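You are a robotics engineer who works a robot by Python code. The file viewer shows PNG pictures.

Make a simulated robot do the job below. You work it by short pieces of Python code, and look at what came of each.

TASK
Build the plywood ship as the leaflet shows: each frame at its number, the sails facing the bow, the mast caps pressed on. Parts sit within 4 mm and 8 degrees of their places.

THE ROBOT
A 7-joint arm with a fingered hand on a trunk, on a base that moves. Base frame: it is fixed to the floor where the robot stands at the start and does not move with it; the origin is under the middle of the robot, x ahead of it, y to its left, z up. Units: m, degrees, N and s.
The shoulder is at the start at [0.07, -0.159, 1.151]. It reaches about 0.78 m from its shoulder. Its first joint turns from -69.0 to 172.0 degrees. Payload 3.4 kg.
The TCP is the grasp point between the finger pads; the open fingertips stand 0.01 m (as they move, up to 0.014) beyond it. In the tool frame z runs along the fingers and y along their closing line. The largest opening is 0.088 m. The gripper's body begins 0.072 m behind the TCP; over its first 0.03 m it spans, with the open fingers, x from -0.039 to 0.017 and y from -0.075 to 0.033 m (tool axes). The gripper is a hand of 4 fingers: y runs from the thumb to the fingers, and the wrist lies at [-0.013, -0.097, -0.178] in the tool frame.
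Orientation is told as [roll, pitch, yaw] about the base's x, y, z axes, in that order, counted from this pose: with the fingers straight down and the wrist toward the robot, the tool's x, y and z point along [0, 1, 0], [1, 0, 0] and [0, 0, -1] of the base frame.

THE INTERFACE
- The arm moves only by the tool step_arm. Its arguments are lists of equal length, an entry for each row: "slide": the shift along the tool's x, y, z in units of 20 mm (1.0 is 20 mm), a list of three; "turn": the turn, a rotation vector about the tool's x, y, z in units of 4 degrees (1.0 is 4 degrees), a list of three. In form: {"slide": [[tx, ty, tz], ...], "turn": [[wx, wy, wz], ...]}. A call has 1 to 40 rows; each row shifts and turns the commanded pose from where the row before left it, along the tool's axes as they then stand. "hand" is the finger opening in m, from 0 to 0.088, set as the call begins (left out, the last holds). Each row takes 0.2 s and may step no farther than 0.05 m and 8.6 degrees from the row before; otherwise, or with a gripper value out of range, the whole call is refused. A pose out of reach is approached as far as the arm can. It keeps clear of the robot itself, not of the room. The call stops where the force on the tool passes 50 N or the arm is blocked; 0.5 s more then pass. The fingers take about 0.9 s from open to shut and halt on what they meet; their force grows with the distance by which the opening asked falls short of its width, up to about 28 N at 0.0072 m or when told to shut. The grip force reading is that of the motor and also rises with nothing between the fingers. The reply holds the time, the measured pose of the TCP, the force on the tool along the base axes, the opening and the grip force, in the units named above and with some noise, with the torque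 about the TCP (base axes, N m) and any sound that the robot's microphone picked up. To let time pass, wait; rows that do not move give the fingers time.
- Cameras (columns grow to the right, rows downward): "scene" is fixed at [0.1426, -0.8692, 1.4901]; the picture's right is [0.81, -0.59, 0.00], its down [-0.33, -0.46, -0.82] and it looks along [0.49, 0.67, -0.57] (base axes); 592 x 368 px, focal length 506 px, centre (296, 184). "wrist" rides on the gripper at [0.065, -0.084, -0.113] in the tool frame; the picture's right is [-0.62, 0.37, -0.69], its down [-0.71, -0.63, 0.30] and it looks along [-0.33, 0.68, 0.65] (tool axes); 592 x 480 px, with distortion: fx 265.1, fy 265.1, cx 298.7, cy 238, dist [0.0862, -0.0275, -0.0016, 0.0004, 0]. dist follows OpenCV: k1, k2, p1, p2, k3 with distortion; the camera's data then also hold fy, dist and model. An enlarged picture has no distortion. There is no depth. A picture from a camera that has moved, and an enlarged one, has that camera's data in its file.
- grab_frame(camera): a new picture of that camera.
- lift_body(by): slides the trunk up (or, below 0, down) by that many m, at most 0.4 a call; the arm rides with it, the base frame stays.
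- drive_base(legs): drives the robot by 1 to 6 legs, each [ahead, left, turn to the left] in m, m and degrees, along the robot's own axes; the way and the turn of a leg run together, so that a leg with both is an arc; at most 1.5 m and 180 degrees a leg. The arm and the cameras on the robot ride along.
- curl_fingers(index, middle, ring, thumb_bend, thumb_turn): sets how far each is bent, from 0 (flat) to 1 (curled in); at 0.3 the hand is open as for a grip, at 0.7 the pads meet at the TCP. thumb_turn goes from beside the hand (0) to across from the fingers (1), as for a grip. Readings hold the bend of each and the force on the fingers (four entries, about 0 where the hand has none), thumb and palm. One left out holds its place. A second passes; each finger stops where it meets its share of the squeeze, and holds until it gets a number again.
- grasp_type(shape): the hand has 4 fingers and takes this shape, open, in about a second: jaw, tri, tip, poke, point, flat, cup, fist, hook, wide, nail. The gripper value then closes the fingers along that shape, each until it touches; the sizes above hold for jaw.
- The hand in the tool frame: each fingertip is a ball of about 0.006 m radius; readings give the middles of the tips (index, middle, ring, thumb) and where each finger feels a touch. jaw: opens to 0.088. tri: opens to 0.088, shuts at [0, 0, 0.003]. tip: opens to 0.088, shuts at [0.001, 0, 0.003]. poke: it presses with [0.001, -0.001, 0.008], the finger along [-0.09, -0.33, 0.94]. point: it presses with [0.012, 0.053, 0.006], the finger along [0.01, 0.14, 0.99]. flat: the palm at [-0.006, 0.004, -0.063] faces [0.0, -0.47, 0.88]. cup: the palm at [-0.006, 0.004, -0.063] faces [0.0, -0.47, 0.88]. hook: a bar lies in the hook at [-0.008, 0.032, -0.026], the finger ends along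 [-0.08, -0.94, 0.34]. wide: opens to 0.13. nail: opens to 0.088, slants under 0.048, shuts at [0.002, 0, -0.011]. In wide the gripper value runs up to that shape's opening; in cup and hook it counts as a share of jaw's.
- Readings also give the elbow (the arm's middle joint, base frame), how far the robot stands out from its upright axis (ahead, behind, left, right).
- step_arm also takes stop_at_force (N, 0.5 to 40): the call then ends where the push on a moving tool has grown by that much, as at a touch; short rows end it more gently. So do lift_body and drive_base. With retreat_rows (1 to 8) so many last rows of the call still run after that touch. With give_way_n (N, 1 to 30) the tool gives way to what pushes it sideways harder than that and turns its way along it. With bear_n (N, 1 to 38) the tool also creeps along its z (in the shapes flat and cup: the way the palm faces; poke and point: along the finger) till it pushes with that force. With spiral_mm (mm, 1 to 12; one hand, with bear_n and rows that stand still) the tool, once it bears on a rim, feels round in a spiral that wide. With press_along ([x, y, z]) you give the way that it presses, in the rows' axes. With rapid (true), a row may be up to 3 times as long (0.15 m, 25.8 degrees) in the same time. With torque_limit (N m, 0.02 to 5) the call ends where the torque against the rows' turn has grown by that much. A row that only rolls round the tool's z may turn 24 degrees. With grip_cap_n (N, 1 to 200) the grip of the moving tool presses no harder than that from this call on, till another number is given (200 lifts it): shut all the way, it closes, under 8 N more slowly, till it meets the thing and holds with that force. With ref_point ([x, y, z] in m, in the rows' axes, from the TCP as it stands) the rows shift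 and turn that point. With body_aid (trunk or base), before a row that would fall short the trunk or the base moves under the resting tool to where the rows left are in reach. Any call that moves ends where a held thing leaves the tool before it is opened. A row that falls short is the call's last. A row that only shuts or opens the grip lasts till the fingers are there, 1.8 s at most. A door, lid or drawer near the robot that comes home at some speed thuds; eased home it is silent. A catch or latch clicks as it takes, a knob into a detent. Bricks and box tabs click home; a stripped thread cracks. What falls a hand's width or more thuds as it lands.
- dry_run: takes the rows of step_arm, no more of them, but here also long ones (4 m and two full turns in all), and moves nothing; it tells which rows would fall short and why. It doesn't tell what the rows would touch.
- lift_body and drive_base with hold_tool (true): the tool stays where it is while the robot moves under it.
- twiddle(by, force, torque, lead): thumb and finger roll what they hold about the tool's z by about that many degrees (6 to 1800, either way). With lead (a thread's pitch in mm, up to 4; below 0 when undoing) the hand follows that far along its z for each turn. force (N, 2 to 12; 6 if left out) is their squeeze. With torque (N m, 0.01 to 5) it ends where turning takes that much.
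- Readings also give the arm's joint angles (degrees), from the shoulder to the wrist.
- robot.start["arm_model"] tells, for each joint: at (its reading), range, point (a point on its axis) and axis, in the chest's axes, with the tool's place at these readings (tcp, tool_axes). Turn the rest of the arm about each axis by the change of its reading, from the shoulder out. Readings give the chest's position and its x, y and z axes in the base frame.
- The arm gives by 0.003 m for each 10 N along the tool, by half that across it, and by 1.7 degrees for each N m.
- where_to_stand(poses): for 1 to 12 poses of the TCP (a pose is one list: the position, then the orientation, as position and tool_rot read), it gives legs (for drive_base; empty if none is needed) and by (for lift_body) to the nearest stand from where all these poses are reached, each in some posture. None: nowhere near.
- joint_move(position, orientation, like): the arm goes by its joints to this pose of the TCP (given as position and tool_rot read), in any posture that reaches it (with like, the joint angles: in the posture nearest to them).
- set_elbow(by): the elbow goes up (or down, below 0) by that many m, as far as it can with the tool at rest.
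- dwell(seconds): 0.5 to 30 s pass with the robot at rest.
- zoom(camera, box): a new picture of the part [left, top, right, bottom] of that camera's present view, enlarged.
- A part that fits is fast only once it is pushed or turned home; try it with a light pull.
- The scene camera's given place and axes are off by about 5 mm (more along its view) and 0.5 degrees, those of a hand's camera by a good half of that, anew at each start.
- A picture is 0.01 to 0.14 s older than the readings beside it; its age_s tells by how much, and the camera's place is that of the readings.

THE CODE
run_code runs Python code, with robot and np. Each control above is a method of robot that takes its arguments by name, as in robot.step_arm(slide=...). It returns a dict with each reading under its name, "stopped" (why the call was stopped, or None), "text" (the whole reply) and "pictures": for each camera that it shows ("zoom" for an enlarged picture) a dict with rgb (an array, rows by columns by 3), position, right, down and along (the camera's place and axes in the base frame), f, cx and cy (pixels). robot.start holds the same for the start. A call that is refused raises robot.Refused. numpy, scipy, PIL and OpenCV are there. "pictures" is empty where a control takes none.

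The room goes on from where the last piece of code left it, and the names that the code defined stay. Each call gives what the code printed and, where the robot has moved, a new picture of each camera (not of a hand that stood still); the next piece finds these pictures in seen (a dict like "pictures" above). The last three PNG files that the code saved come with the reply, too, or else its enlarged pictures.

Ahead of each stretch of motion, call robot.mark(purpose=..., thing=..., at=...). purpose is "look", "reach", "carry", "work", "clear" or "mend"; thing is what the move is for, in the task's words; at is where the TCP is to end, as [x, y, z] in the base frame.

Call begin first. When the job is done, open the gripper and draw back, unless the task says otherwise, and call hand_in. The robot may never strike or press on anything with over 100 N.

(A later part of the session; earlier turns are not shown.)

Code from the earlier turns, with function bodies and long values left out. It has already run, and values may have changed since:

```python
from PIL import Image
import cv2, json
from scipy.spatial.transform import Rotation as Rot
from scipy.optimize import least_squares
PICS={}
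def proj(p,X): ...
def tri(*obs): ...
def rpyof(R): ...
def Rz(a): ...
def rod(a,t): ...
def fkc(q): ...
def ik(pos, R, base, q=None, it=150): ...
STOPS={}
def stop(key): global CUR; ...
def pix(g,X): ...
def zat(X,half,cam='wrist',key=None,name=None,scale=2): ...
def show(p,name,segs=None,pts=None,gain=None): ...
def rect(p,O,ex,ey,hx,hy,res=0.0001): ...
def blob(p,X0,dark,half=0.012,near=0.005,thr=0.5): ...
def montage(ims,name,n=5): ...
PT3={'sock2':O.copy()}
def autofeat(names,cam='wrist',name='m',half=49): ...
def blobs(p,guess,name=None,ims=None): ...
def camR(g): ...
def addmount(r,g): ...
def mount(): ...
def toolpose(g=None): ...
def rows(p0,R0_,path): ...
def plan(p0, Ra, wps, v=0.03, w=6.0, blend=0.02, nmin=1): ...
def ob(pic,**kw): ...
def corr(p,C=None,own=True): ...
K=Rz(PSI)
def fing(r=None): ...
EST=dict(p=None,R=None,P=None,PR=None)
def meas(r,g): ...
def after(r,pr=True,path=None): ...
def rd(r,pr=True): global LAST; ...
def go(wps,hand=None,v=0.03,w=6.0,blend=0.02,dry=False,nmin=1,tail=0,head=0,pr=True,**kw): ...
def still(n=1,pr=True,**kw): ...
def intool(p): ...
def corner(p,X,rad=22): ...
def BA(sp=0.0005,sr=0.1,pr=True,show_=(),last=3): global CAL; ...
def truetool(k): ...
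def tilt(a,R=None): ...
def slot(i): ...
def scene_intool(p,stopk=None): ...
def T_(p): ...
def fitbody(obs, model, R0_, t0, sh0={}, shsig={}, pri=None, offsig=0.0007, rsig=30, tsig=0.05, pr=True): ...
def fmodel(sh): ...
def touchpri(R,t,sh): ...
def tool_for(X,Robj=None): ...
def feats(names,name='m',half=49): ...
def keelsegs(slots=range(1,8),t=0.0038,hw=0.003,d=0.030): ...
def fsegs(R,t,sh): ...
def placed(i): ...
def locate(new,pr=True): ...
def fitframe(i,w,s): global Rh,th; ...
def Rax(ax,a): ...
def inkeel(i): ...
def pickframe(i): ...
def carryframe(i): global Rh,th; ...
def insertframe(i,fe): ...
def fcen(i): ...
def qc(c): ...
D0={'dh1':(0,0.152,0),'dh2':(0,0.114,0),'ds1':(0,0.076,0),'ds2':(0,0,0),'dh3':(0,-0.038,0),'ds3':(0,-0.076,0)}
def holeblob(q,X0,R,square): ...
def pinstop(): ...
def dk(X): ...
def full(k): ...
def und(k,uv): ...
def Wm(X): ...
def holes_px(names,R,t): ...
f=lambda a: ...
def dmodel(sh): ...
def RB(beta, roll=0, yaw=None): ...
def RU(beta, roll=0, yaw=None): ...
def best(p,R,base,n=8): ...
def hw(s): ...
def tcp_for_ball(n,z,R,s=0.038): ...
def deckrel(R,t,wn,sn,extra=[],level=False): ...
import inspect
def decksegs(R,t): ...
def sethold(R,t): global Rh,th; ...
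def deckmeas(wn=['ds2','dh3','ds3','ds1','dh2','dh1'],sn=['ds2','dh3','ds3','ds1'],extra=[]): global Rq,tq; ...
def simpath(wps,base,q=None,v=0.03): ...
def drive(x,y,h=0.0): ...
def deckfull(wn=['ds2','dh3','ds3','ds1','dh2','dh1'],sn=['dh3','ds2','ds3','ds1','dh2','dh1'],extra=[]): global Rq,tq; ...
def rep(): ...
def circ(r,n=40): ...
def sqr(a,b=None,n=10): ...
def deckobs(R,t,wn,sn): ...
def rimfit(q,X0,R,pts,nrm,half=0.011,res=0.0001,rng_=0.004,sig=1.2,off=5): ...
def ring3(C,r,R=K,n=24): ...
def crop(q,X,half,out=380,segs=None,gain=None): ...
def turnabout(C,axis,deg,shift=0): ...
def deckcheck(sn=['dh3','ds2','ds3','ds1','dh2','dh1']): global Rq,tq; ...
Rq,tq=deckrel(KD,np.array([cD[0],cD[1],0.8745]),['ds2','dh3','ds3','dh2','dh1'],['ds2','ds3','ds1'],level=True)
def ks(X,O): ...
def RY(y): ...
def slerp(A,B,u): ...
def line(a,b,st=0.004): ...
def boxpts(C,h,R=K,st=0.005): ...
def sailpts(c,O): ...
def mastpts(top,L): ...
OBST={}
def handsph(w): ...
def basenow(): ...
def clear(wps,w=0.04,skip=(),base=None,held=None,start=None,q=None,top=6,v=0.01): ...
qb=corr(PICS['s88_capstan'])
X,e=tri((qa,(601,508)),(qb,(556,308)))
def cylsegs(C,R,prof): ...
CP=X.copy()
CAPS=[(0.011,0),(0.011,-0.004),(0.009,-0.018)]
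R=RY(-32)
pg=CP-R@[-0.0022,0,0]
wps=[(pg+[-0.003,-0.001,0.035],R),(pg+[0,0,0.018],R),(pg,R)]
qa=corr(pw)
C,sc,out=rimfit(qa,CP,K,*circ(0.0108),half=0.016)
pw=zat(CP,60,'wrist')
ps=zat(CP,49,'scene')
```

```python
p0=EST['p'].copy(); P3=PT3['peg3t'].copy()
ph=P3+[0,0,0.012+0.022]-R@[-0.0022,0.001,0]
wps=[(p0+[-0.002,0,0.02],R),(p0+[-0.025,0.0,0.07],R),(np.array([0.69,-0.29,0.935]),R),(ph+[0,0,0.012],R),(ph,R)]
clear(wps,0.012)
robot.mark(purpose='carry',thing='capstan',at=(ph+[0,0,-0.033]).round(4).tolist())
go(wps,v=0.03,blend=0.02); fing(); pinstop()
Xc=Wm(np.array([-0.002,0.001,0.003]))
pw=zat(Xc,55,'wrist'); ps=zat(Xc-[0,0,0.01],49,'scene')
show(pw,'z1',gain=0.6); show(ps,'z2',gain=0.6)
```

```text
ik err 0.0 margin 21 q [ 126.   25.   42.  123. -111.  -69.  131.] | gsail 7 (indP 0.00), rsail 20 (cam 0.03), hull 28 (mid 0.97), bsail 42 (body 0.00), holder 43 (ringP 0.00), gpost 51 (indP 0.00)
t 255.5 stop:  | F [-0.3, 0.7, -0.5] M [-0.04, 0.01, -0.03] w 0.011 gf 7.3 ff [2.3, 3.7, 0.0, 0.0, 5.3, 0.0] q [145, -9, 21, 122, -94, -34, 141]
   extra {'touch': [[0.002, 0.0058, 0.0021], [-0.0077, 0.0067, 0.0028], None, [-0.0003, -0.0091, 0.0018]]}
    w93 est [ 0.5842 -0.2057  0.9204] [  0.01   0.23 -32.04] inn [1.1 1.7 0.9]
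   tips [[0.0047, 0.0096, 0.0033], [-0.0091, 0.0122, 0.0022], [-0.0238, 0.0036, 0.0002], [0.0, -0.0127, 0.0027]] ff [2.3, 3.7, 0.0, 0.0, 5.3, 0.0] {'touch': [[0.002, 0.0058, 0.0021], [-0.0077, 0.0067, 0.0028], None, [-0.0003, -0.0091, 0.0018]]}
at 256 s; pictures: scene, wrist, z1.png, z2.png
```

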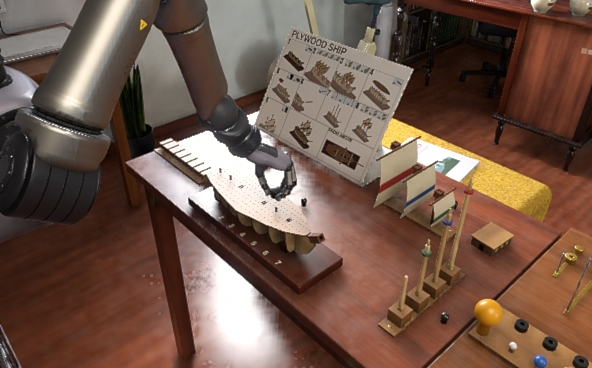

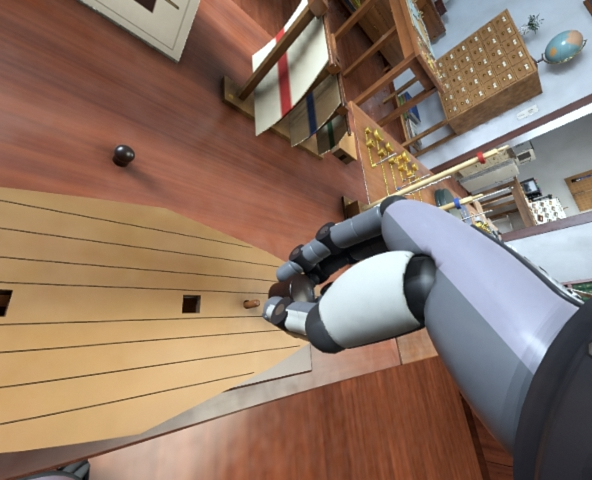

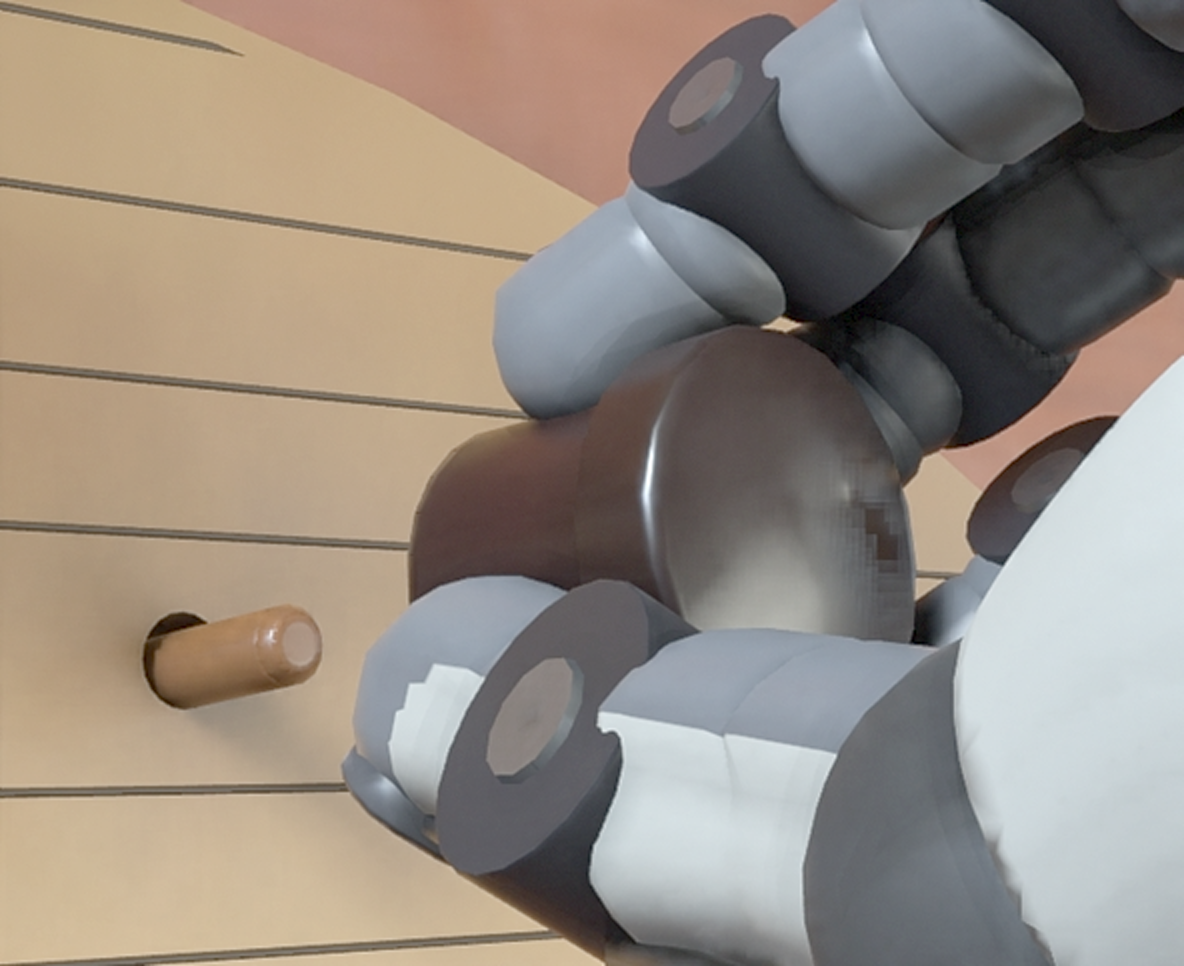

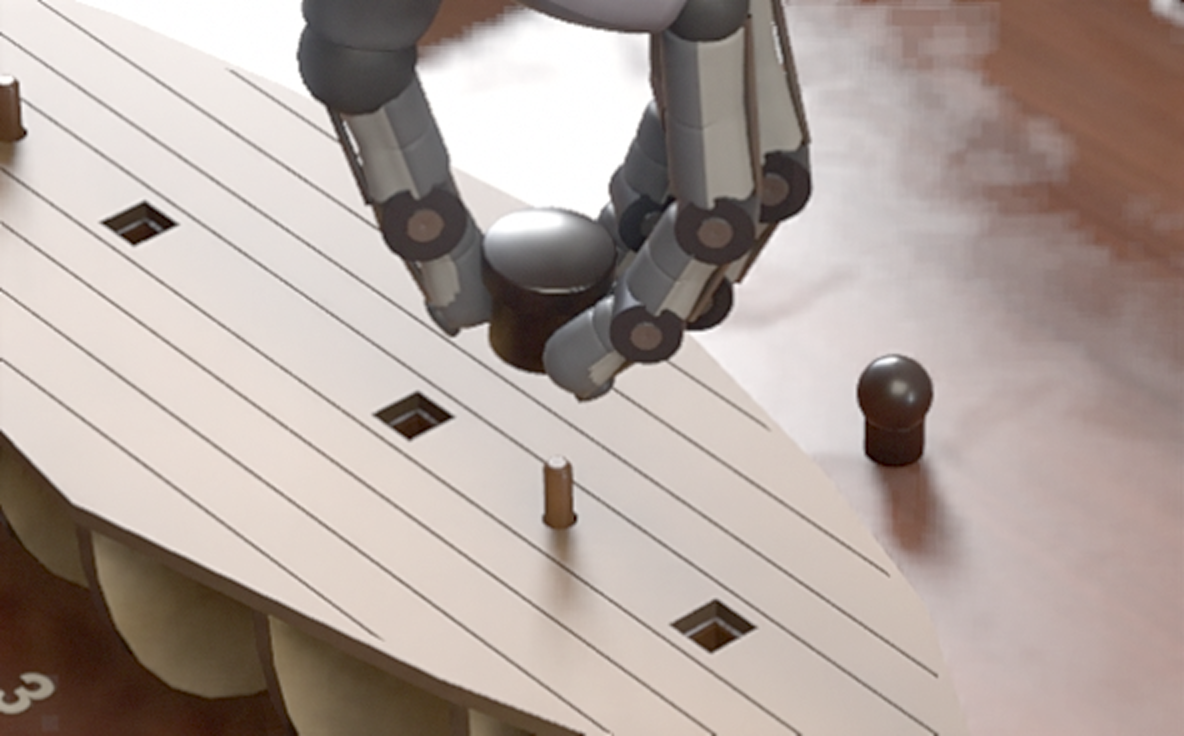

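```python
DKR,DKt=Rq.copy(),tq.copy(); print(DKt,np.degrees(np.arctan2(DKR[1,0],DKR[0,0])))
for k in('ds1','ds2','ds3'): PT3['k'+k]=DKR@np.array(D0[k])+DKt
def locdeck(names=('ds1','ds2','ds3'),extra=[],name='m'):
    pinstop(); new=[];ims=[]
    for n in names:
        X=PT3['k'+n]; p=zat(X,49)
        if p is None: continue
        q=corr(p); C,sc,out=rimfit(q,X,DKR,*sqr(0.0051)); print(n,(1000*K.T@(C-X)).round(1)[:2],round(sc,1),end='; '); ims.append(out)
        new.append(('k'+n,p,proj(q,C)))
    print()
    if name and ims: montage(ims,name,4)
    locate(new+extra)
def revfit(obs,C0,a0=(0,0,1),offsig=0.0005,asig=30,pr=True):
    # obs: [(pic,is_scene,[(r,z,[uv...])])]; r=None: a point on the axis
    def frame(x):
        a=Rot.from_rotvec([x[3],x[4],0]).apply(np.array(a0,float)); u=np.cross([0,1,0.01],a);u/=np.linalg.norm(u); return C0+x[:3],np.c_[u,np.cross(a,u),a]
    th_=np.linspace(0,2*np.pi,181)
    def f(x):
        C,Rr=frame(x); out=[]
        for q,sc,L in obs:
            Cq=C+(x[5:8] if sc else 0); sg=q['scale']*max(0.9,q['f']*(0.0002 if sc else 0.0008))
            for r,z,uvs in L:
                if r is None: out+=list((proj(q,Cq+Rr[:,2]*z)-uvs)/sg); continue
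                P=(np.c_[r*np.cos(th_),r*np.sin(th_),np.full(181,z)]@Rr.T+Cq)-q['position']; w=P@q['along']
                U=np.c_[q['cx']+q['f']*(P@q['right'])/w,q['cy']+q['f']*(P@q['down'])/w]*q['scale']
                for uv in uvs:
                    i=np.linalg.norm((U[:-1]+U[1:])/2-uv,axis=1).argmin(); t=U[i+1]-U[i]; t/=np.linalg.norm(t); out.append(((uv-U[i])@[t[1],-t[0]])/sg)
        return np.r_[out,x[5:8]/offsig,x[3:5]/np.radians(asig),x[:3]/0.02]
    s=least_squares(f,np.zeros(8),x_scale=0.001,loss='soft_l1'); C,Rr=frame(s.x); sd=np.sqrt(np.diag(np.linalg.inv(s.jac.T@s.jac)))
    if pr: print('C',C,'axis(n,s) deg',np.degrees(K.T@Rr[:,2])[:2].round(1),'sd',(sd[:3]*1000).round(2),np.degrees(sd[3:5]).round(1),'off',(s.x[5:8]*1000).round(1),'res',np.abs(s.fun[:-8]).max().round(1),s.fun[:-8].std().round(2))
    return C,Rr
locdeck(('ds1','ds2'),extra=[('peg3t',pw,np.array([299.,643]))])
qa,qb=corr(pw),corr(ps)
print('peg in scene',proj(qb,P3),'seen (558,462)')
C,Rr=revfit([(qa,False,[(0.0107,-0.0003,[(760,327),(825,358),(880,425),(905,500),(915,580),(657,420),(647,490),(655,565)]),(0.011,-0.004,[(590,410),(578,480),(578,560)]),(0.0088,-0.0178,[(480,435),(437,465),(415,520),(409,580)])]),
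 (qb,True,[(0.0107,-0.0003,[(483,245),(500,222),(545,207),(590,217),(614,250),(580,290),(540,291),(500,275)]),(0.0088,-0.0178,[(489,335),(505,360),(540,372)])])],Wm(np.array([-0.002,0.001,-0.006])))
print('bottom vs peg',ks(C-Rr[:,2]*0.018,P3),'in tool',EST['R'].T@(C-Rr[:,2]*0.018-EST['p']),np.degrees(EST['R'].T@Rr[:,2]))
montage([crop(q_,C+[0,0,-0.008],0.02,590,cylsegs(C,Rr,CAPS),0.6) for q_ in(qa,qb)],'z1',2)
```

```text
[ 0.58   -0.1713  0.8742] 5.555791478512582
ds2 [-0.4  0.1] 6.2; 
locate d [ 0.51 -0.22 -0.64] rot [ 0.   -0.01  0.  ] res [1.  1.3]
peg in scene [556.8705 462.8186] seen (558,462)
C [ 0.5818 -0.2066  0.9312] axis(n,s) deg [ 0.8 -6.5] sd [0.43 0.77 0.85] [0.6 0.9] off [ 0.1 -3.7 -1.4] res 3.2 1.47
bottom vs peg [-1.3  4.7 27.4] in tool [-0.0006 -0.0035  0.0064] [ -4.6835   4.392  -56.9349]
at 256 s; pictures: m.png, z1.png
```

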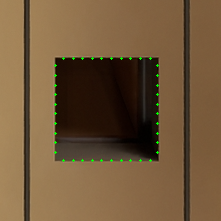

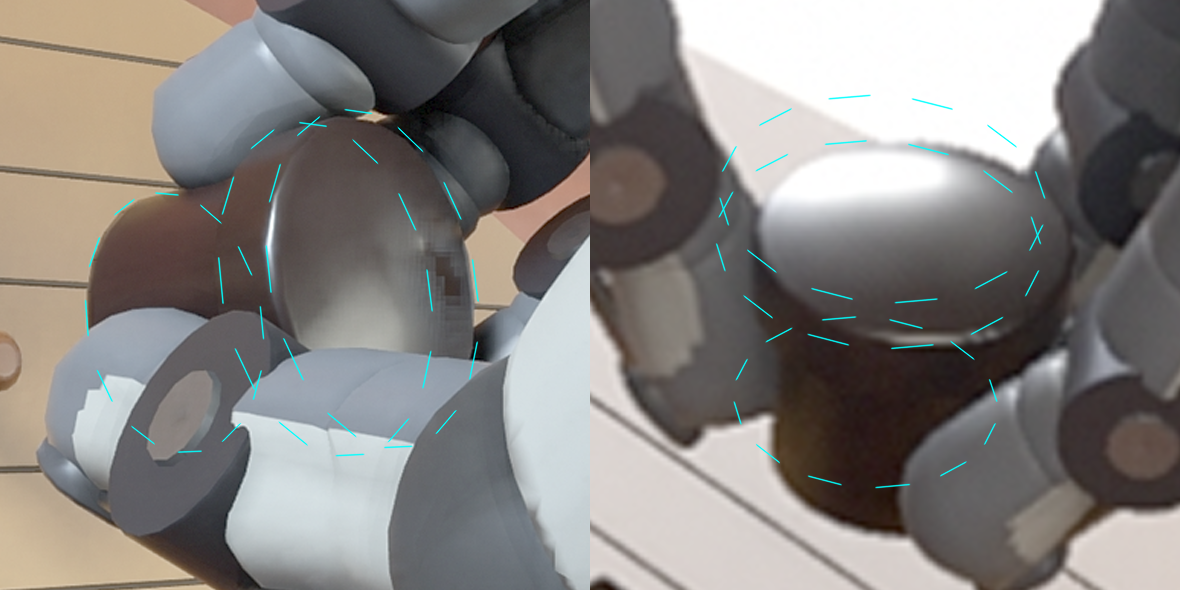

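```python
src=inspect.getsource(revfit).replace(",loss='soft_l1'","")
exec(src)
OB=[(qa,False,[(0.0107,-0.0003,[(760,327),(825,358),(880,425),(905,500),(915,580),(657,420),(647,490),(655,565)]),(0.011,-0.0045,[(590,410),(578,480),(578,560)]),(0.0088,-0.0178,[(480,435),(437,465),(415,520),(409,580)])]),
 (qb,True,[(0.0107,-0.0003,[(483,245),(500,222),(545,207),(590,217),(614,250),(580,290),(540,291),(500,275)]),(0.0088,-0.0178,[(489,335),(505,360),(540,372)])])]
C,Rr=revfit(OB,Wm(np.array([-0.002,0.001,-0.006])),offsig=0.0003)
print('bottom vs peg',ks(C-Rr[:,2]*0.018,P3),'in tool',EST['R'].T@(C-Rr[:,2]*0.018-EST['p']),np.degrees(EST['R'].T@Rr[:,2]))
montage([crop(q_,C+[0,0,-0.008],0.02,590,cylsegs(C,Rr,CAPS),0.6) for q_ in(qa,qb)],'z1',2)
```

```text
C [ 0.5826 -0.2083  0.9293] axis(n,s) deg [ 0.2 -6.7] sd [0.13 0.19 0.21] [0.3 0.5] off [ 0.1 -0.6 -0.6] res 3.6 1.53
bottom vs peg [-0.6  2.9 25.6] in tool [-0.0015 -0.0018  0.0083] [ -5.1356   4.068  -56.92  ]
at 256 s; pictures: z1.png
```

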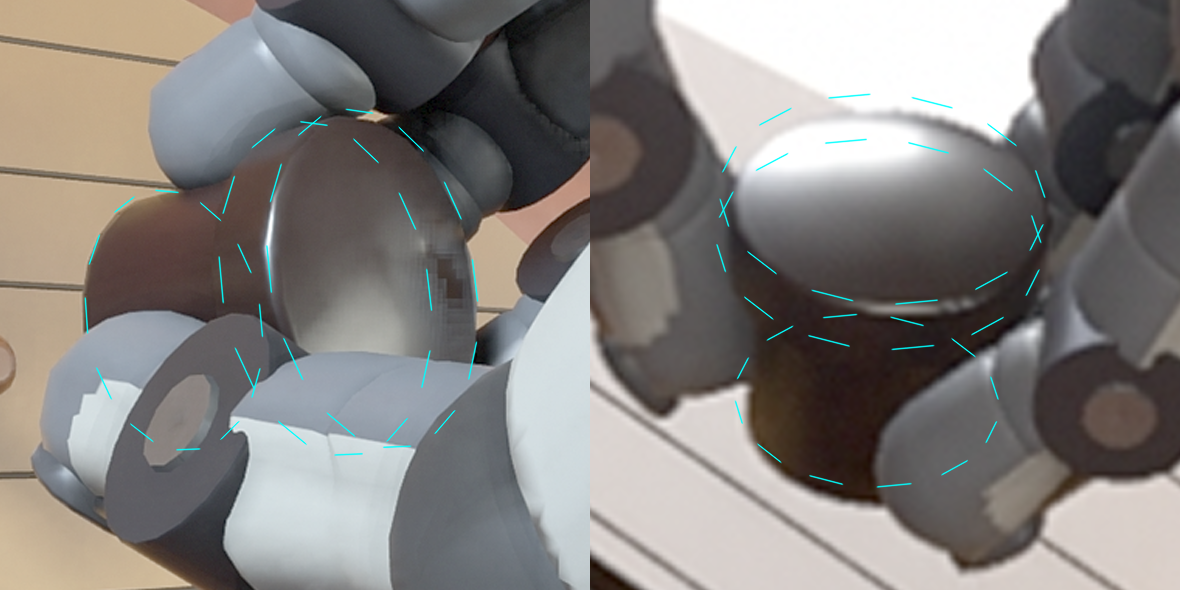

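```python
def revfit(obs,C0,a0=(0,0,1),offsig=0.0003,asig=30,pr=True,rsig=0.0005,zsig=0.0003):
    def frame(x):
        a=Rot.from_rotvec([x[3],x[4],0]).apply(np.array(a0,float)); u=np.cross([0,1,0.01],a);u/=np.linalg.norm(u); return C0+x[:3],np.c_[u,np.cross(a,u),a]
    th_=np.linspace(0,2*np.pi,181); nr=sum(1 for _,_,L in obs for l in L if l[0] is not None)
    def f(x):
        C,Rr=frame(x); out=[]; k=8
        for q,sc,L in obs:
            Cq=C+(x[5:8] if sc else 0); sg=q['scale']*max(0.9,q['f']*(0.0002 if sc else 0.0008))
            for r,z,uvs in L:
                if r is None: out+=list((proj(q,Cq+Rr[:,2]*z)-uvs)/sg); continue
                r=r+x[k]; z=z+x[k+nr]; k+=1
                P=(np.c_[r*np.cos(th_),r*np.sin(th_),np.full(181,z)]@Rr.T+Cq)-q['position']; w=P@q['along']
                U=np.c_[q['cx']+q['f']*(P@q['right'])/w,q['cy']+q['f']*(P@q['down'])/w]*q['scale']
                for uv in uvs:
                    i=np.linalg.norm((U[:-1]+U[1:])/2-uv,axis=1).argmin(); t=U[i+1]-U[i]; t/=np.linalg.norm(t); out.append(((uv-U[i])@[t[1],-t[0]])/sg)
        return np.r_[out,x[5:8]/offsig,x[3:5]/np.radians(asig),x[:3]/0.02,x[8:8+nr]/rsig,x[8+nr:]/zsig]
    s=least_squares(f,np.zeros(8+2*nr),x_scale=0.001); C,Rr=frame(s.x); sd=np.sqrt(np.diag(np.linalg.inv(s.jac.T@s.jac))); n=8+2*nr
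    if pr: print('C',C,'axis(n,s) deg',np.degrees(K.T@Rr[:,2])[:2].round(1),'sd',(sd[:3]*1000).round(2),np.degrees(sd[3:5]).round(1),'off',(s.x[5:8]*1000).round(1),'dr,dz',(s.x[8:]*1000).round(1),'res',np.abs(s.fun[:-n]).max().round(1),s.fun[:-n].std().round(2))
    return C,Rr
C,Rr=revfit(OB,Wm(np.array([-0.002,0.001,-0.006])))
print('bottom vs peg',ks(C-Rr[:,2]*0.018,P3),'in tool',EST['R'].T@(C-Rr[:,2]*0.018-EST['p']),np.degrees(EST['R'].T@Rr[:,2]))
montage([crop(q_,C+[0,0,-0.008],0.02,590,cylsegs(C,Rr,[(0.0104,-0.0003),(0.011,-0.0045),(0.0088,-0.018)]),0.6) for q_ in(qa,qb)],'z1',2)
```

```text
C [ 0.5826 -0.209   0.9286] axis(n,s) deg [ 0.7 -6.1] sd [0.18 0.27 0.28] [0.8 0.7] off [ 0.1 -0.1  0. ] dr,dz [ 0.1  0.2  0.3 -0.1  0.1  0.3  0.1 -0.5  0.2 -0.2] res 1.3 0.63
bottom vs peg [-0.8  2.  24.9] in tool [-0.0023 -0.0014  0.009 ] [ -4.385    4.0779 -56.982 ]
at 256 s; pictures: z1.png
```

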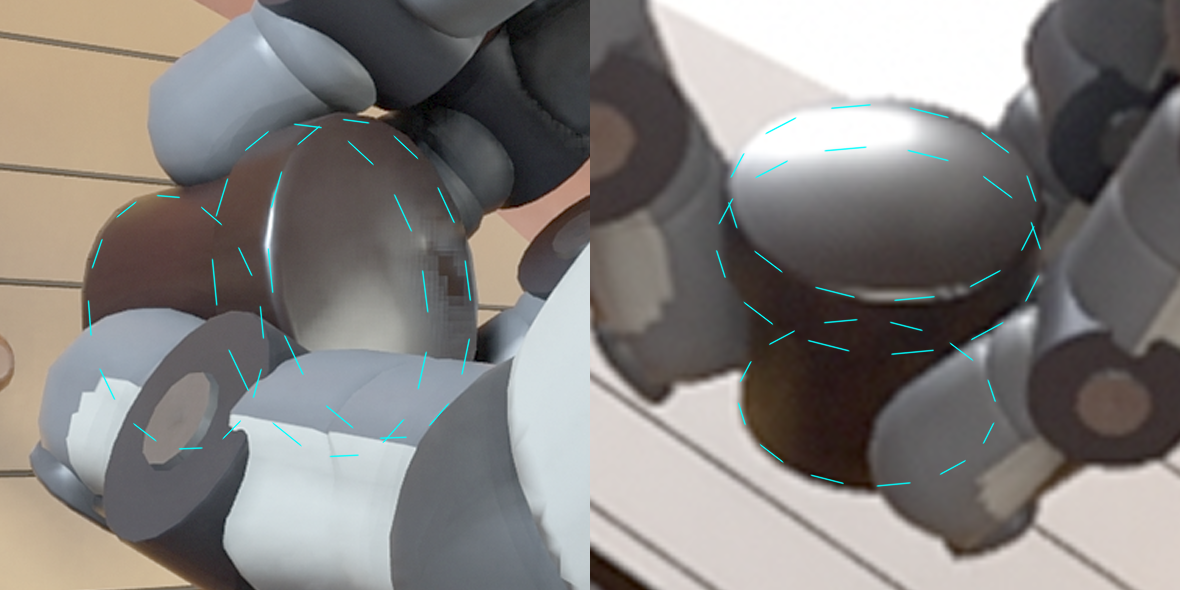

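```python
def hold_axis(B,a):
    global hB,hA
    hB=EST['R'].T@(B-EST['p']); hA=EST['R'].T@a
def aim(B,a=(0,0,1),R=None):
    R=EST['R'] if R is None else R; a0=R@hA; v=np.cross(a0,a); ang=np.arcsin(np.linalg.norm(v)); Rn=Rot.from_rotvec(v/max(np.linalg.norm(v),1e-9)*ang).as_matrix()@R
    return np.array(B)-Rn@hB,Rn
hold_axis(C-Rr[:,2]*0.018,Rr[:,2])
w=aim(P3+[0,0,0.003]); go([w],v=0.008,w=2); fing()
pw=zat(Wm(hB),55,'wrist'); ps=zat(Wm(hB),49,'scene')
locdeck(('ds2',),name=None)
qa,qb=corr(pw),corr(ps); Ct=Wm(hB+hA*0.018)
CS=[(0.0104,-0.0003),(0.011,-0.0045),(0.0088,-0.018)]
montage([crop(q_,Ct+[0,0,-0.016],0.022,590,cylsegs(Ct,K,CS)+ring3(P3,0.0014)+ring3(P3-[0,0,0.0116],0.0024)[::2],0.6) for q_ in(qa,qb)],'z1',2)
print(ks(Wm(hB),P3))
```

```text
t 257.2 stop:  | F [-0.2, -0.3, -0.5] M [0.02, -0.01, 0.0] w 0.011 gf 7.2 ff [2.3, 3.7, 0.0, 0.0, 5.3, 0.0] q [138, -8, 24, 120, -99, -45, 144]
   extra {'touch': [[0.0023, 0.0062, 0.0015], [-0.0077, 0.0076, 0.0033], None, [-0.0011, -0.0084, 0.0026]]}
    w94 est [ 0.5852 -0.2068  0.8979] [ -4.38  -4.08 -31.89] inn [-1.5  0.7  1.3]
   tips [[0.0047, 0.0096, 0.0033], [-0.0091, 0.0122, 0.0022], [-0.0238, 0.0036, 0.0002], [0.0, -0.0127, 0.0027]] ff [2.3, 3.7, 0.0, 0.0, 5.3, 0.0] {'touch': [[0.0023, 0.0062, 0.0015], [-0.0077, 0.0076, 0.0033], None, [-0.0011, -0.0084, 0.0026]]}
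ds2 [ 0.8 -0.2] 5.9; 
locate d [-0.74  0.02 -0.21] rot [-0.    0.01  0.01] res [0.2]
[-1.   0.2  3. ]
at 257 s; pictures: scene, wrist, z1.png
```

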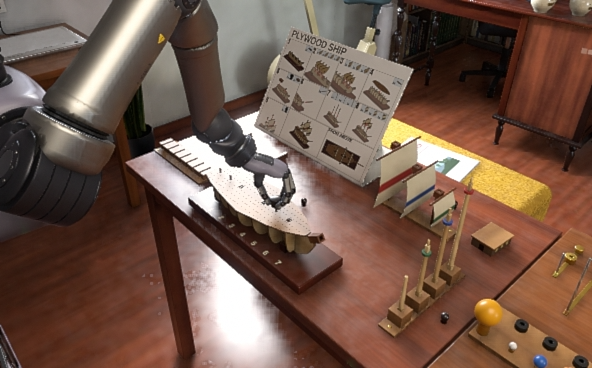

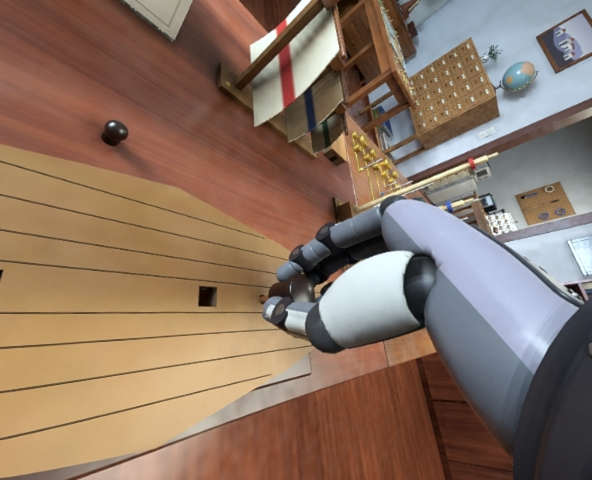

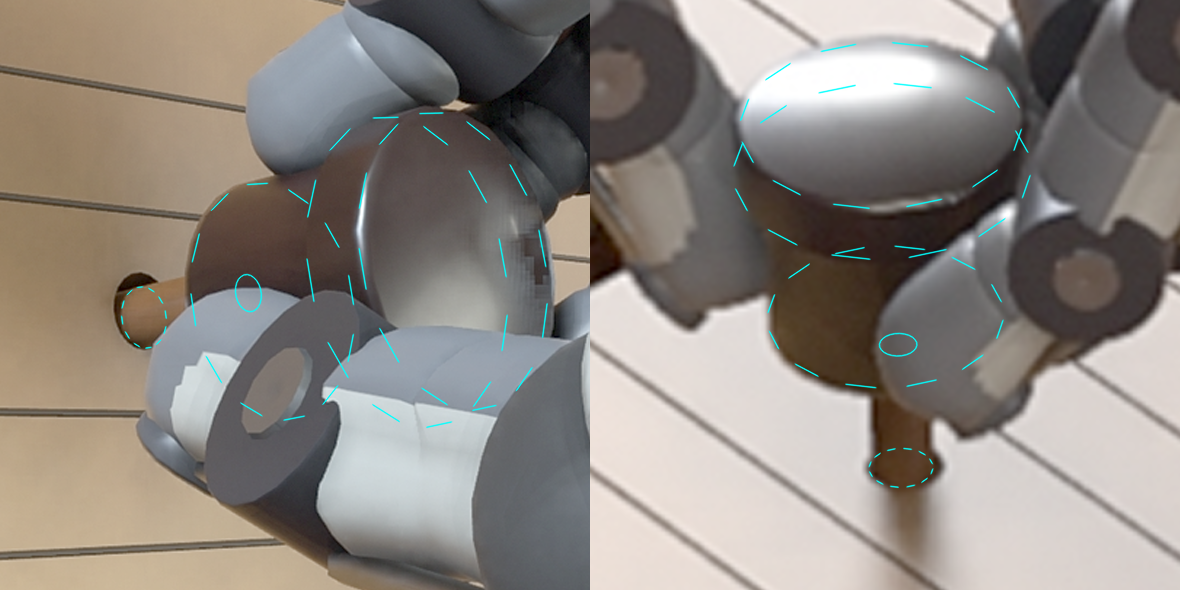

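```python
w1=aim(P3+[0,0,0.0015]); w2=aim(P3+[0,0,-0.0115])
go([w1,w2],v=0.002,blend=0.001,stop_at_force=2.5); fing()
pw=zat(Wm(hB),55,'wrist'); ps=zat(Wm(hB),49,'scene')
locdeck(('ds2',),name=None)
qa,qb=corr(pw),corr(ps); Ct=Wm(hB+hA*0.018)
montage([crop(q_,Ct+[0,0,-0.016],0.022,590,cylsegs(Ct,K,CS)+ring3(P3-[0,0,0.0116],0.0024)[::2],0.6) for q_ in(qa,qb)],'z1',2)
print(ks(Wm(hB),P3))
```

```text
t 259.8 stop: stopped in row 10: the force on the tool changed by as much as was asked; the commanded po | F [0.5, -0.3, 2.3] M [0.04, 0.01, -0.01] w 0.0106 gf 7.1 ff [2.1, 4.6, 0.1, 0.0, 7.7, 0.0] q [135, -9, 23, 119, -101, -45, 146]
   extra {'touch': [[0.0032, 0.0062, 0.0024], [-0.0079, 0.0072, 0.0033], None, [0.0006, -0.0109, 0.0028]]}
    w95 est [ 0.5856 -0.207   0.8857] [ -4.39  -4.08 -31.87] inn [ 0.9 -0.1  0. ]
   tips [[0.0056, 0.0078, 0.0024], [-0.0106, 0.0102, 0.0031], [-0.0238, 0.0036, 0.0002], [0.001, -0.0124, 0.0017]] ff [2.1, 4.6, 0.1, 0.0, 7.7, 0.0] {'touch': [[0.0032, 0.0062, 0.0024], [-0.0079, 0.0072, 0.0033], None, [0.0006, -0.0109, 0.0028]]}
ds2 [ 0.2 -0.4] 5.6; 
locate d [-0.16  0.24 -0.21] rot [-0.  0.  0.] res [0.1]
[-0.   0.2 -9.3]
at 260 s; pictures: scene, wrist, z1.png
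```

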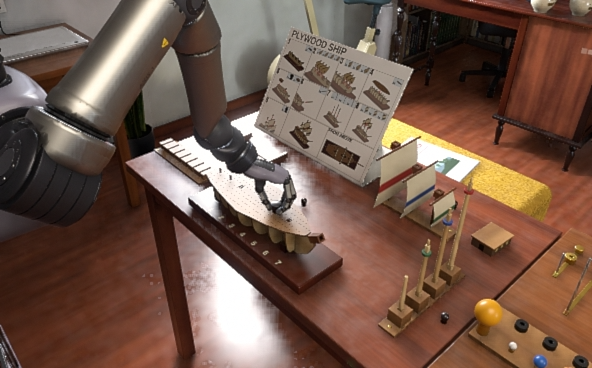

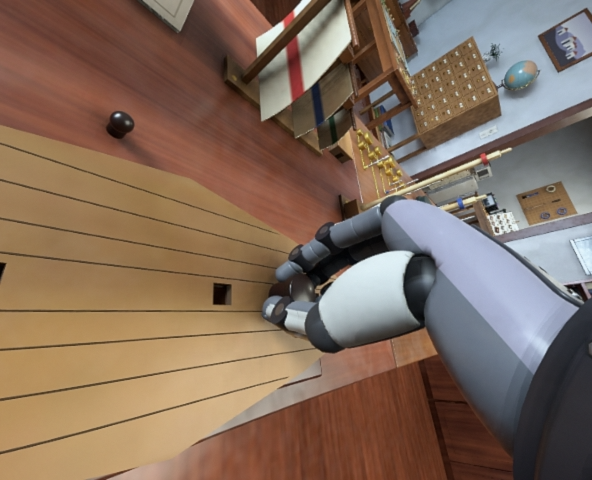

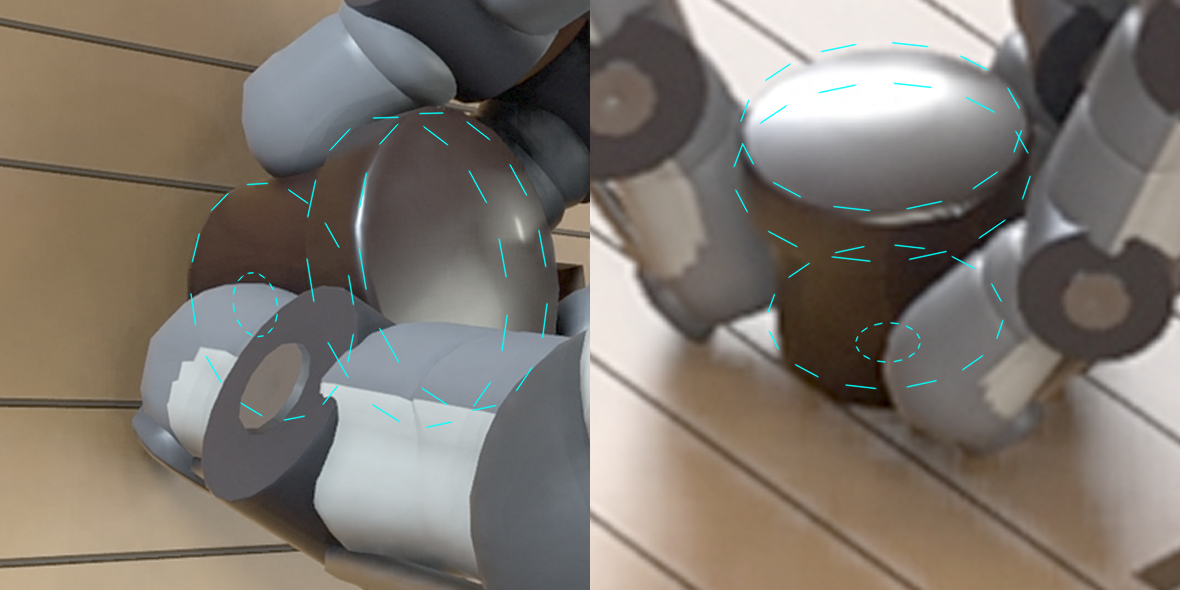

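```python
p0=EST['p'].copy()
robot.mark(purpose='clear',thing='capstan',at=(p0+[0,0,0.045]).round(4).tolist())
def release(hand,wps,lift=0.001,n=2,v=0.02,w=6,blend=0.01,**kw):
    p,R=EST['p'],EST['R']; p1=p+[0,0,lift]; path=[(p1,R)]*(n+1)+plan(p1,R,wps,v,w,blend); sl,tu=rows(p,R,path)
    return after(robot.step_arm(slide=sl,turn=tu,hand=hand,**kw),True,path)
release(0.036,[(p0+[0,0,0.045],RY(-32))]); fing()
locdeck(('ds2',),name=None)
Ct=P3*[1,1,0]+[0,0,DKt[2]+0.018]
pw=zat(Ct,55,'wrist'); ps=zat(Ct,49,'scene'); qa,qb=corr(pw),corr(ps)
montage([crop(q_,Ct+[0,0,-0.009],0.022,590,cylsegs(Ct,K,CS),0.6) for q_ in(qa,qb)],'z1',2)
```

```text
t 261.5 stop:  | F [0.2, 0.5, -0.4] M [-0.02, 0.0, -0.01] w 0.0355 gf 0.1 ff [0.1, 0.1, 0.0, 0.0, 0.0, 0.1] q [143, -2, 24, 122, -96, -41, 138]
    w96 est [ 0.5854 -0.2065  0.9302] [ -0.06  -0.02 -31.99] inn [ 0.1  0.9 -1.2]
   tips [[0.0052, 0.0231, 0.0035], [-0.0083, 0.0236, 0.003], [-0.0229, 0.0253, 0.0013], [0.0003, -0.0253, 0.0023]] ff [0.1, 0.1, 0.0, 0.0, 0.0, 0.1] {}
ds2 [-0.1 -1.4] 6.1; 
locate d [ 0.05  1.17 -0.45] rot [ 0.02 -0.   -0.  ] res [0.4]
at 261 s; pictures: scene, wrist, z1.png
```

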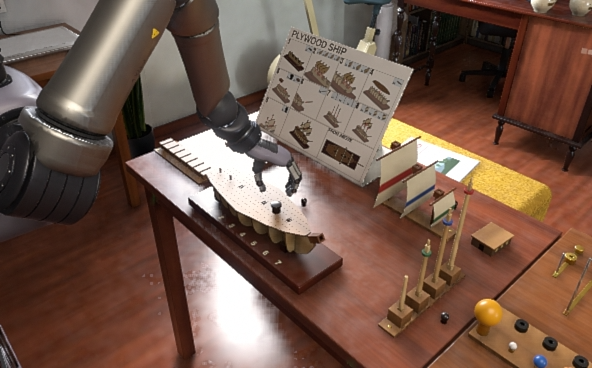

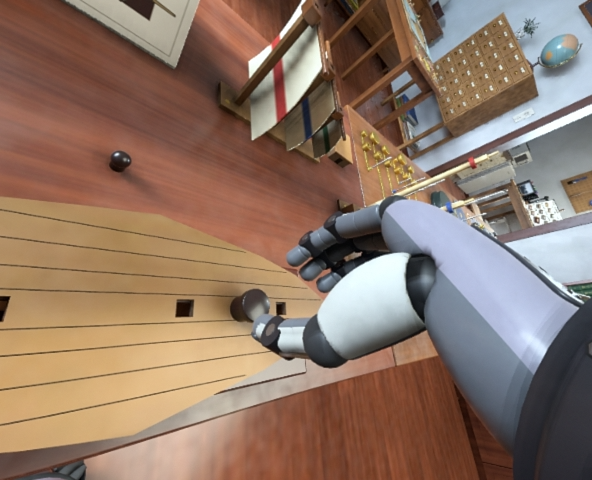

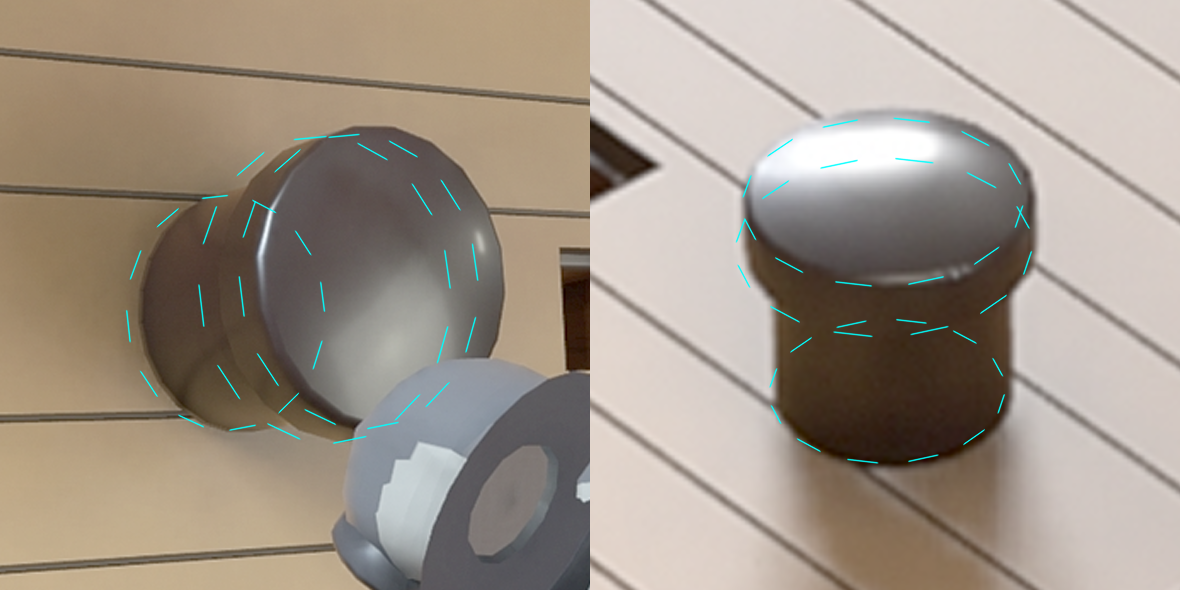

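```python
OBST['capstan']=boxpts(Ct-[0,0,0.009],[0.009,0.009,0.009])
qw=corr(PICS['w90_cabin']); qs=corr(PICS['s88_cabin'])
def cabmodel(sh):
    a,b,h,c,d=sh['a'],sh['b'],sh['h'],sh['c'],sh['d']; M={}
    # door at -x; origin = centre of the underside
    for nx,sx in(('d',-1),('b',1)):
        for ny,sy in(('l',1),('r',-1)): M['T'+nx+ny]=np.array([sx*a,sy*b,h]); M['B'+nx+ny]=np.array([sx*c,sy*d,0])
    return M
csh=dict(a=0.036,b=0.0276,h=0.0237,c=0.0333,d=0.0246)
Rc,tc,csh=fitbody([(qw,False,{k:np.array(v,float) for k,v in dict(Tbl=(474,74),Tbr=(818,302),Tdr=(857,826),Tdl=(480,641),Bdl=(350,730),Bdr=(683,883)).items()}),
 (qs,True,{k:np.array(v,float) for k,v in dict(Tdl=(277,302),Tdr=(553,474),Tbr=(799,303),Tbl=(524,144),Bdl=(271,409),Bdr=(515,562),Bbr=(748,406)).items()})],cabmodel,Rz(1.2),np.array([0.9522,-0.4683,0.7803]),csh,{k:0.002 for k in csh},pri=lambda R,t,sh:[R[2,0]/0.002,R[2,1]/0.002,(t[2]-0.7803)/0.0005])
ycab=np.degrees(np.arctan2(Rc[1,0],Rc[0,0])); print(ycab)
Rg=RY(ycab-90); pg=tc-Rg@[-0.005,0,0]; pg[2]=0.7985
for b in[(0.30,-0.2),(0.33,-0.2),(0.33,-0.13),(0.36,-0.2),(0.36,-0.13),(0.33,-0.27)]:
    for z in(1.157,1.09):
        q_,e,m,el=ik(pg,Rg,(b[0],b[1],0.3,z),[95,10,20,40,-70,-30,130]); print(b,z,q_.round(0),round(e,4),round(m),el)
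print(robot.where_to_stand(poses=[pg.tolist()+rpyof(Rg).tolist()])['text'][:400])
```

```text
fit t [ 953.55 -468.04  780.57] sd [0.36 0.34 0.35] drot [-0.08 -0.03 -0.29] sd [0.1  0.1  0.13] off [-0.6  0.1 -0.8] {'a': np.float64(35.9), 'b': np.float64(27.71), 'h': np.float64(23.66), 'c': np.float64(33.9), 'd': np.float64(24.91)} rms 0.64 max 1.4
0.9103150338978743
(0.3, -0.2) 1.157 [ 75.   3.  23.   6. -61. -71. 102.] 0.0227 4 [ 0.6344 -0.3605  1.0595]
(0.3, -0.2) 1.09 [ 87.   5.  19.  17. -58. -74. 102.] 0.0087 15 [ 0.6486 -0.3689  1.0484]
(0.33, -0.2) 1.157 [ 81.   5.  16.  20. -58. -68. 108.] 0.0 18 [ 0.6732 -0.3701  1.0887]
(0.33, -0.2) 1.09 [ 99.   6.  10.  41. -54. -66. 112.] 0.0 29 [ 0.6808 -0.3786  1.1054]
(0.33, -0.13) 1.157 [ 78.  11.  15.  14. -54. -65. 100.] 0.0033 12 [ 0.666  -0.3295  1.0743]
(0.33, -0.13) 1.09 [ 97.  11.   5.  36. -49. -63. 103.] 0.0 34 [ 0.6776 -0.3367  1.0938]
(0.36, -0.2) 1.157 [ 95.   5.   6.  49. -54. -58. 120.] 0.0 28 [ 0.7114 -0.3758  1.1549]
(0.36, -0.2) 1.09 [107.   5.   5.  59. -53. -59. 119.] 0.0 28 [ 0.7056 -0.3774  1.1469]
(0.36, -0.13) 1.157 [ 94.  10.  -1.  44. -48. -53. 111.] 0.0 33 [ 0.7081 -0.3322  1.1461]
(0.36, -0.13) 1.09 [106.   9.  -3.  56. -47. -54. 110.] 0.0 32 [ 0.704  -0.3313  1.1401]
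(0.33, -0.27) 1.157 [ 77.  -4.   9.  11. -49. -74. 109.] 0.0006 9 [ 0.6664 -0.3997  1.069 ]
(0.33, -0.27) 1.09 [ 97.   1.  19.  39. -60. -73. 118.] 0.0 24 [ 0.6819 -0.4211  1.098 ]
legs: [[0.3, -0.075, 0.0]]
by: -0.1
at 261 s; pictures: scene, wrist
```

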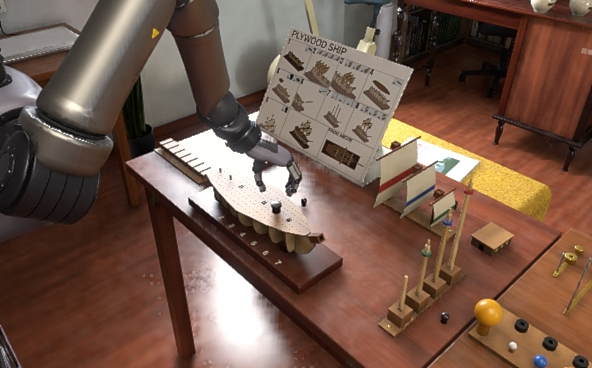

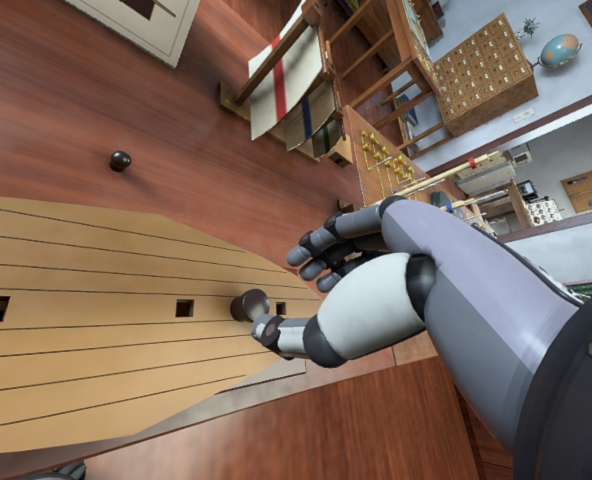

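```python
print([ (k,STOPS[k]['p'].round(2).tolist(),rpyof(STOPS[k]['R']).round(0).tolist()) for k in list(STOPS)[-30:] if 'p' in STOPS[k]])
r=robot.zoom(camera='scene',box=[0,20,260,368]); Image.fromarray(cv2.resize(r['pictures']['zoom']['rgb'],None,fx=2,fy=2)).save('z1.png')
q=corr(full('w81')); q['rgb']=q['rgb']; 
montage([full(k)['rgb'] for k in('w88','w89','w81','w2')],'z2',2)
Image.fromarray(cv2.resize(PICS['s0']['rgb'],None,fx=2,fy=2)).save('z3.png')
```

```text
[('w67', [0.74, 0.2, 0.8], [0.0, -0.0, 7.0]), ('w68', [0.74, 0.2, 0.8], [0.0, -0.0, 7.0]), ('w69', [0.74, 0.2, 0.8], [0.0, -0.0, 7.0]), ('w70', [0.74, 0.2, 0.8], [0.0, -0.0, 7.0]), ('w71', [0.74, 0.2, 0.83], [0.0, -0.0, 7.0]), ('w72', [0.67, 0.14, 0.82], [-0.0, 42.0, -178.0]), ('w73', [0.67, 0.14, 0.82], [-0.0, 42.0, -178.0]), ('w74', [0.67, 0.14, 0.82], [-0.0, 42.0, -178.0]), ('w75', [0.68, 0.14, 0.81], [0.0, 40.0, -178.0]), ('w76', [0.68, 0.14, 0.8], [0.0, 40.0, -178.0]), ('w77', [0.7, 0.14, 0.8], [-5.0, 40.0, 179.0]), ('w78', [0.71, 0.15, 0.84], [-3.0, 48.0, 180.0]), ('w79', [0.71, 0.15, 0.84], [-3.0, 48.0, 180.0]), ('w80', [0.71, 0.15, 0.85], [10.0, 64.0, -167.0]), ('w81', [0.58, 0.13, 0.96], [13.0, 59.0, -165.0]), ('w82', [0.54, -0.14, 0.96], [13.0, 59.0, -165.0]), ('w83', [0.54, -0.14, 0.9], [12.0, 59.0, -166.0]), ('w84', [0.54, -0.14, 0.9], [12.0, 59.0, -167.0]), ('w85', [0.54, -0.14, 0.9], [12.0, 59.0, -166.0]), ('w86', [0.54, -0.14, 0.9], [12.0, 59.0, -166.0]), ('w87', [0.54, -0.14, 0.89], [12.0, 59.0, -166.0]), ('w88', [0.54, -0.14, 0.89], [12.0, 59.0, -166.0]), ('w89', [0.51, -0.14, 0.97], [6.0, 42.0, -171.0]), ('w90', [0.79, -0.38, 0.87], [-0.0, -0.0, -32.0]), ('w91', [0.81, -0.38, 0.79], [-0.0, -0.0, -32.0]), ('w92', [0.81, -0.38, 0.79], [-0.0, -0.0, -32.0]), ('w93', [0.58, -0.21, 0.92], [0.0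, 0.0, -32.0]), ('w94', [0.58, -0.21, 0.9], [-4.0, -4.0, -32.0]), ('w95', [0.59, -0.21, 0.89], [-4.0, -4.0, -32.0]), ('w96', [0.59, -0.21, 0.93], [-0.0, -0.0, -32.0])]
at 261 s; pictures: z1.png, z2.png, z3.png
```

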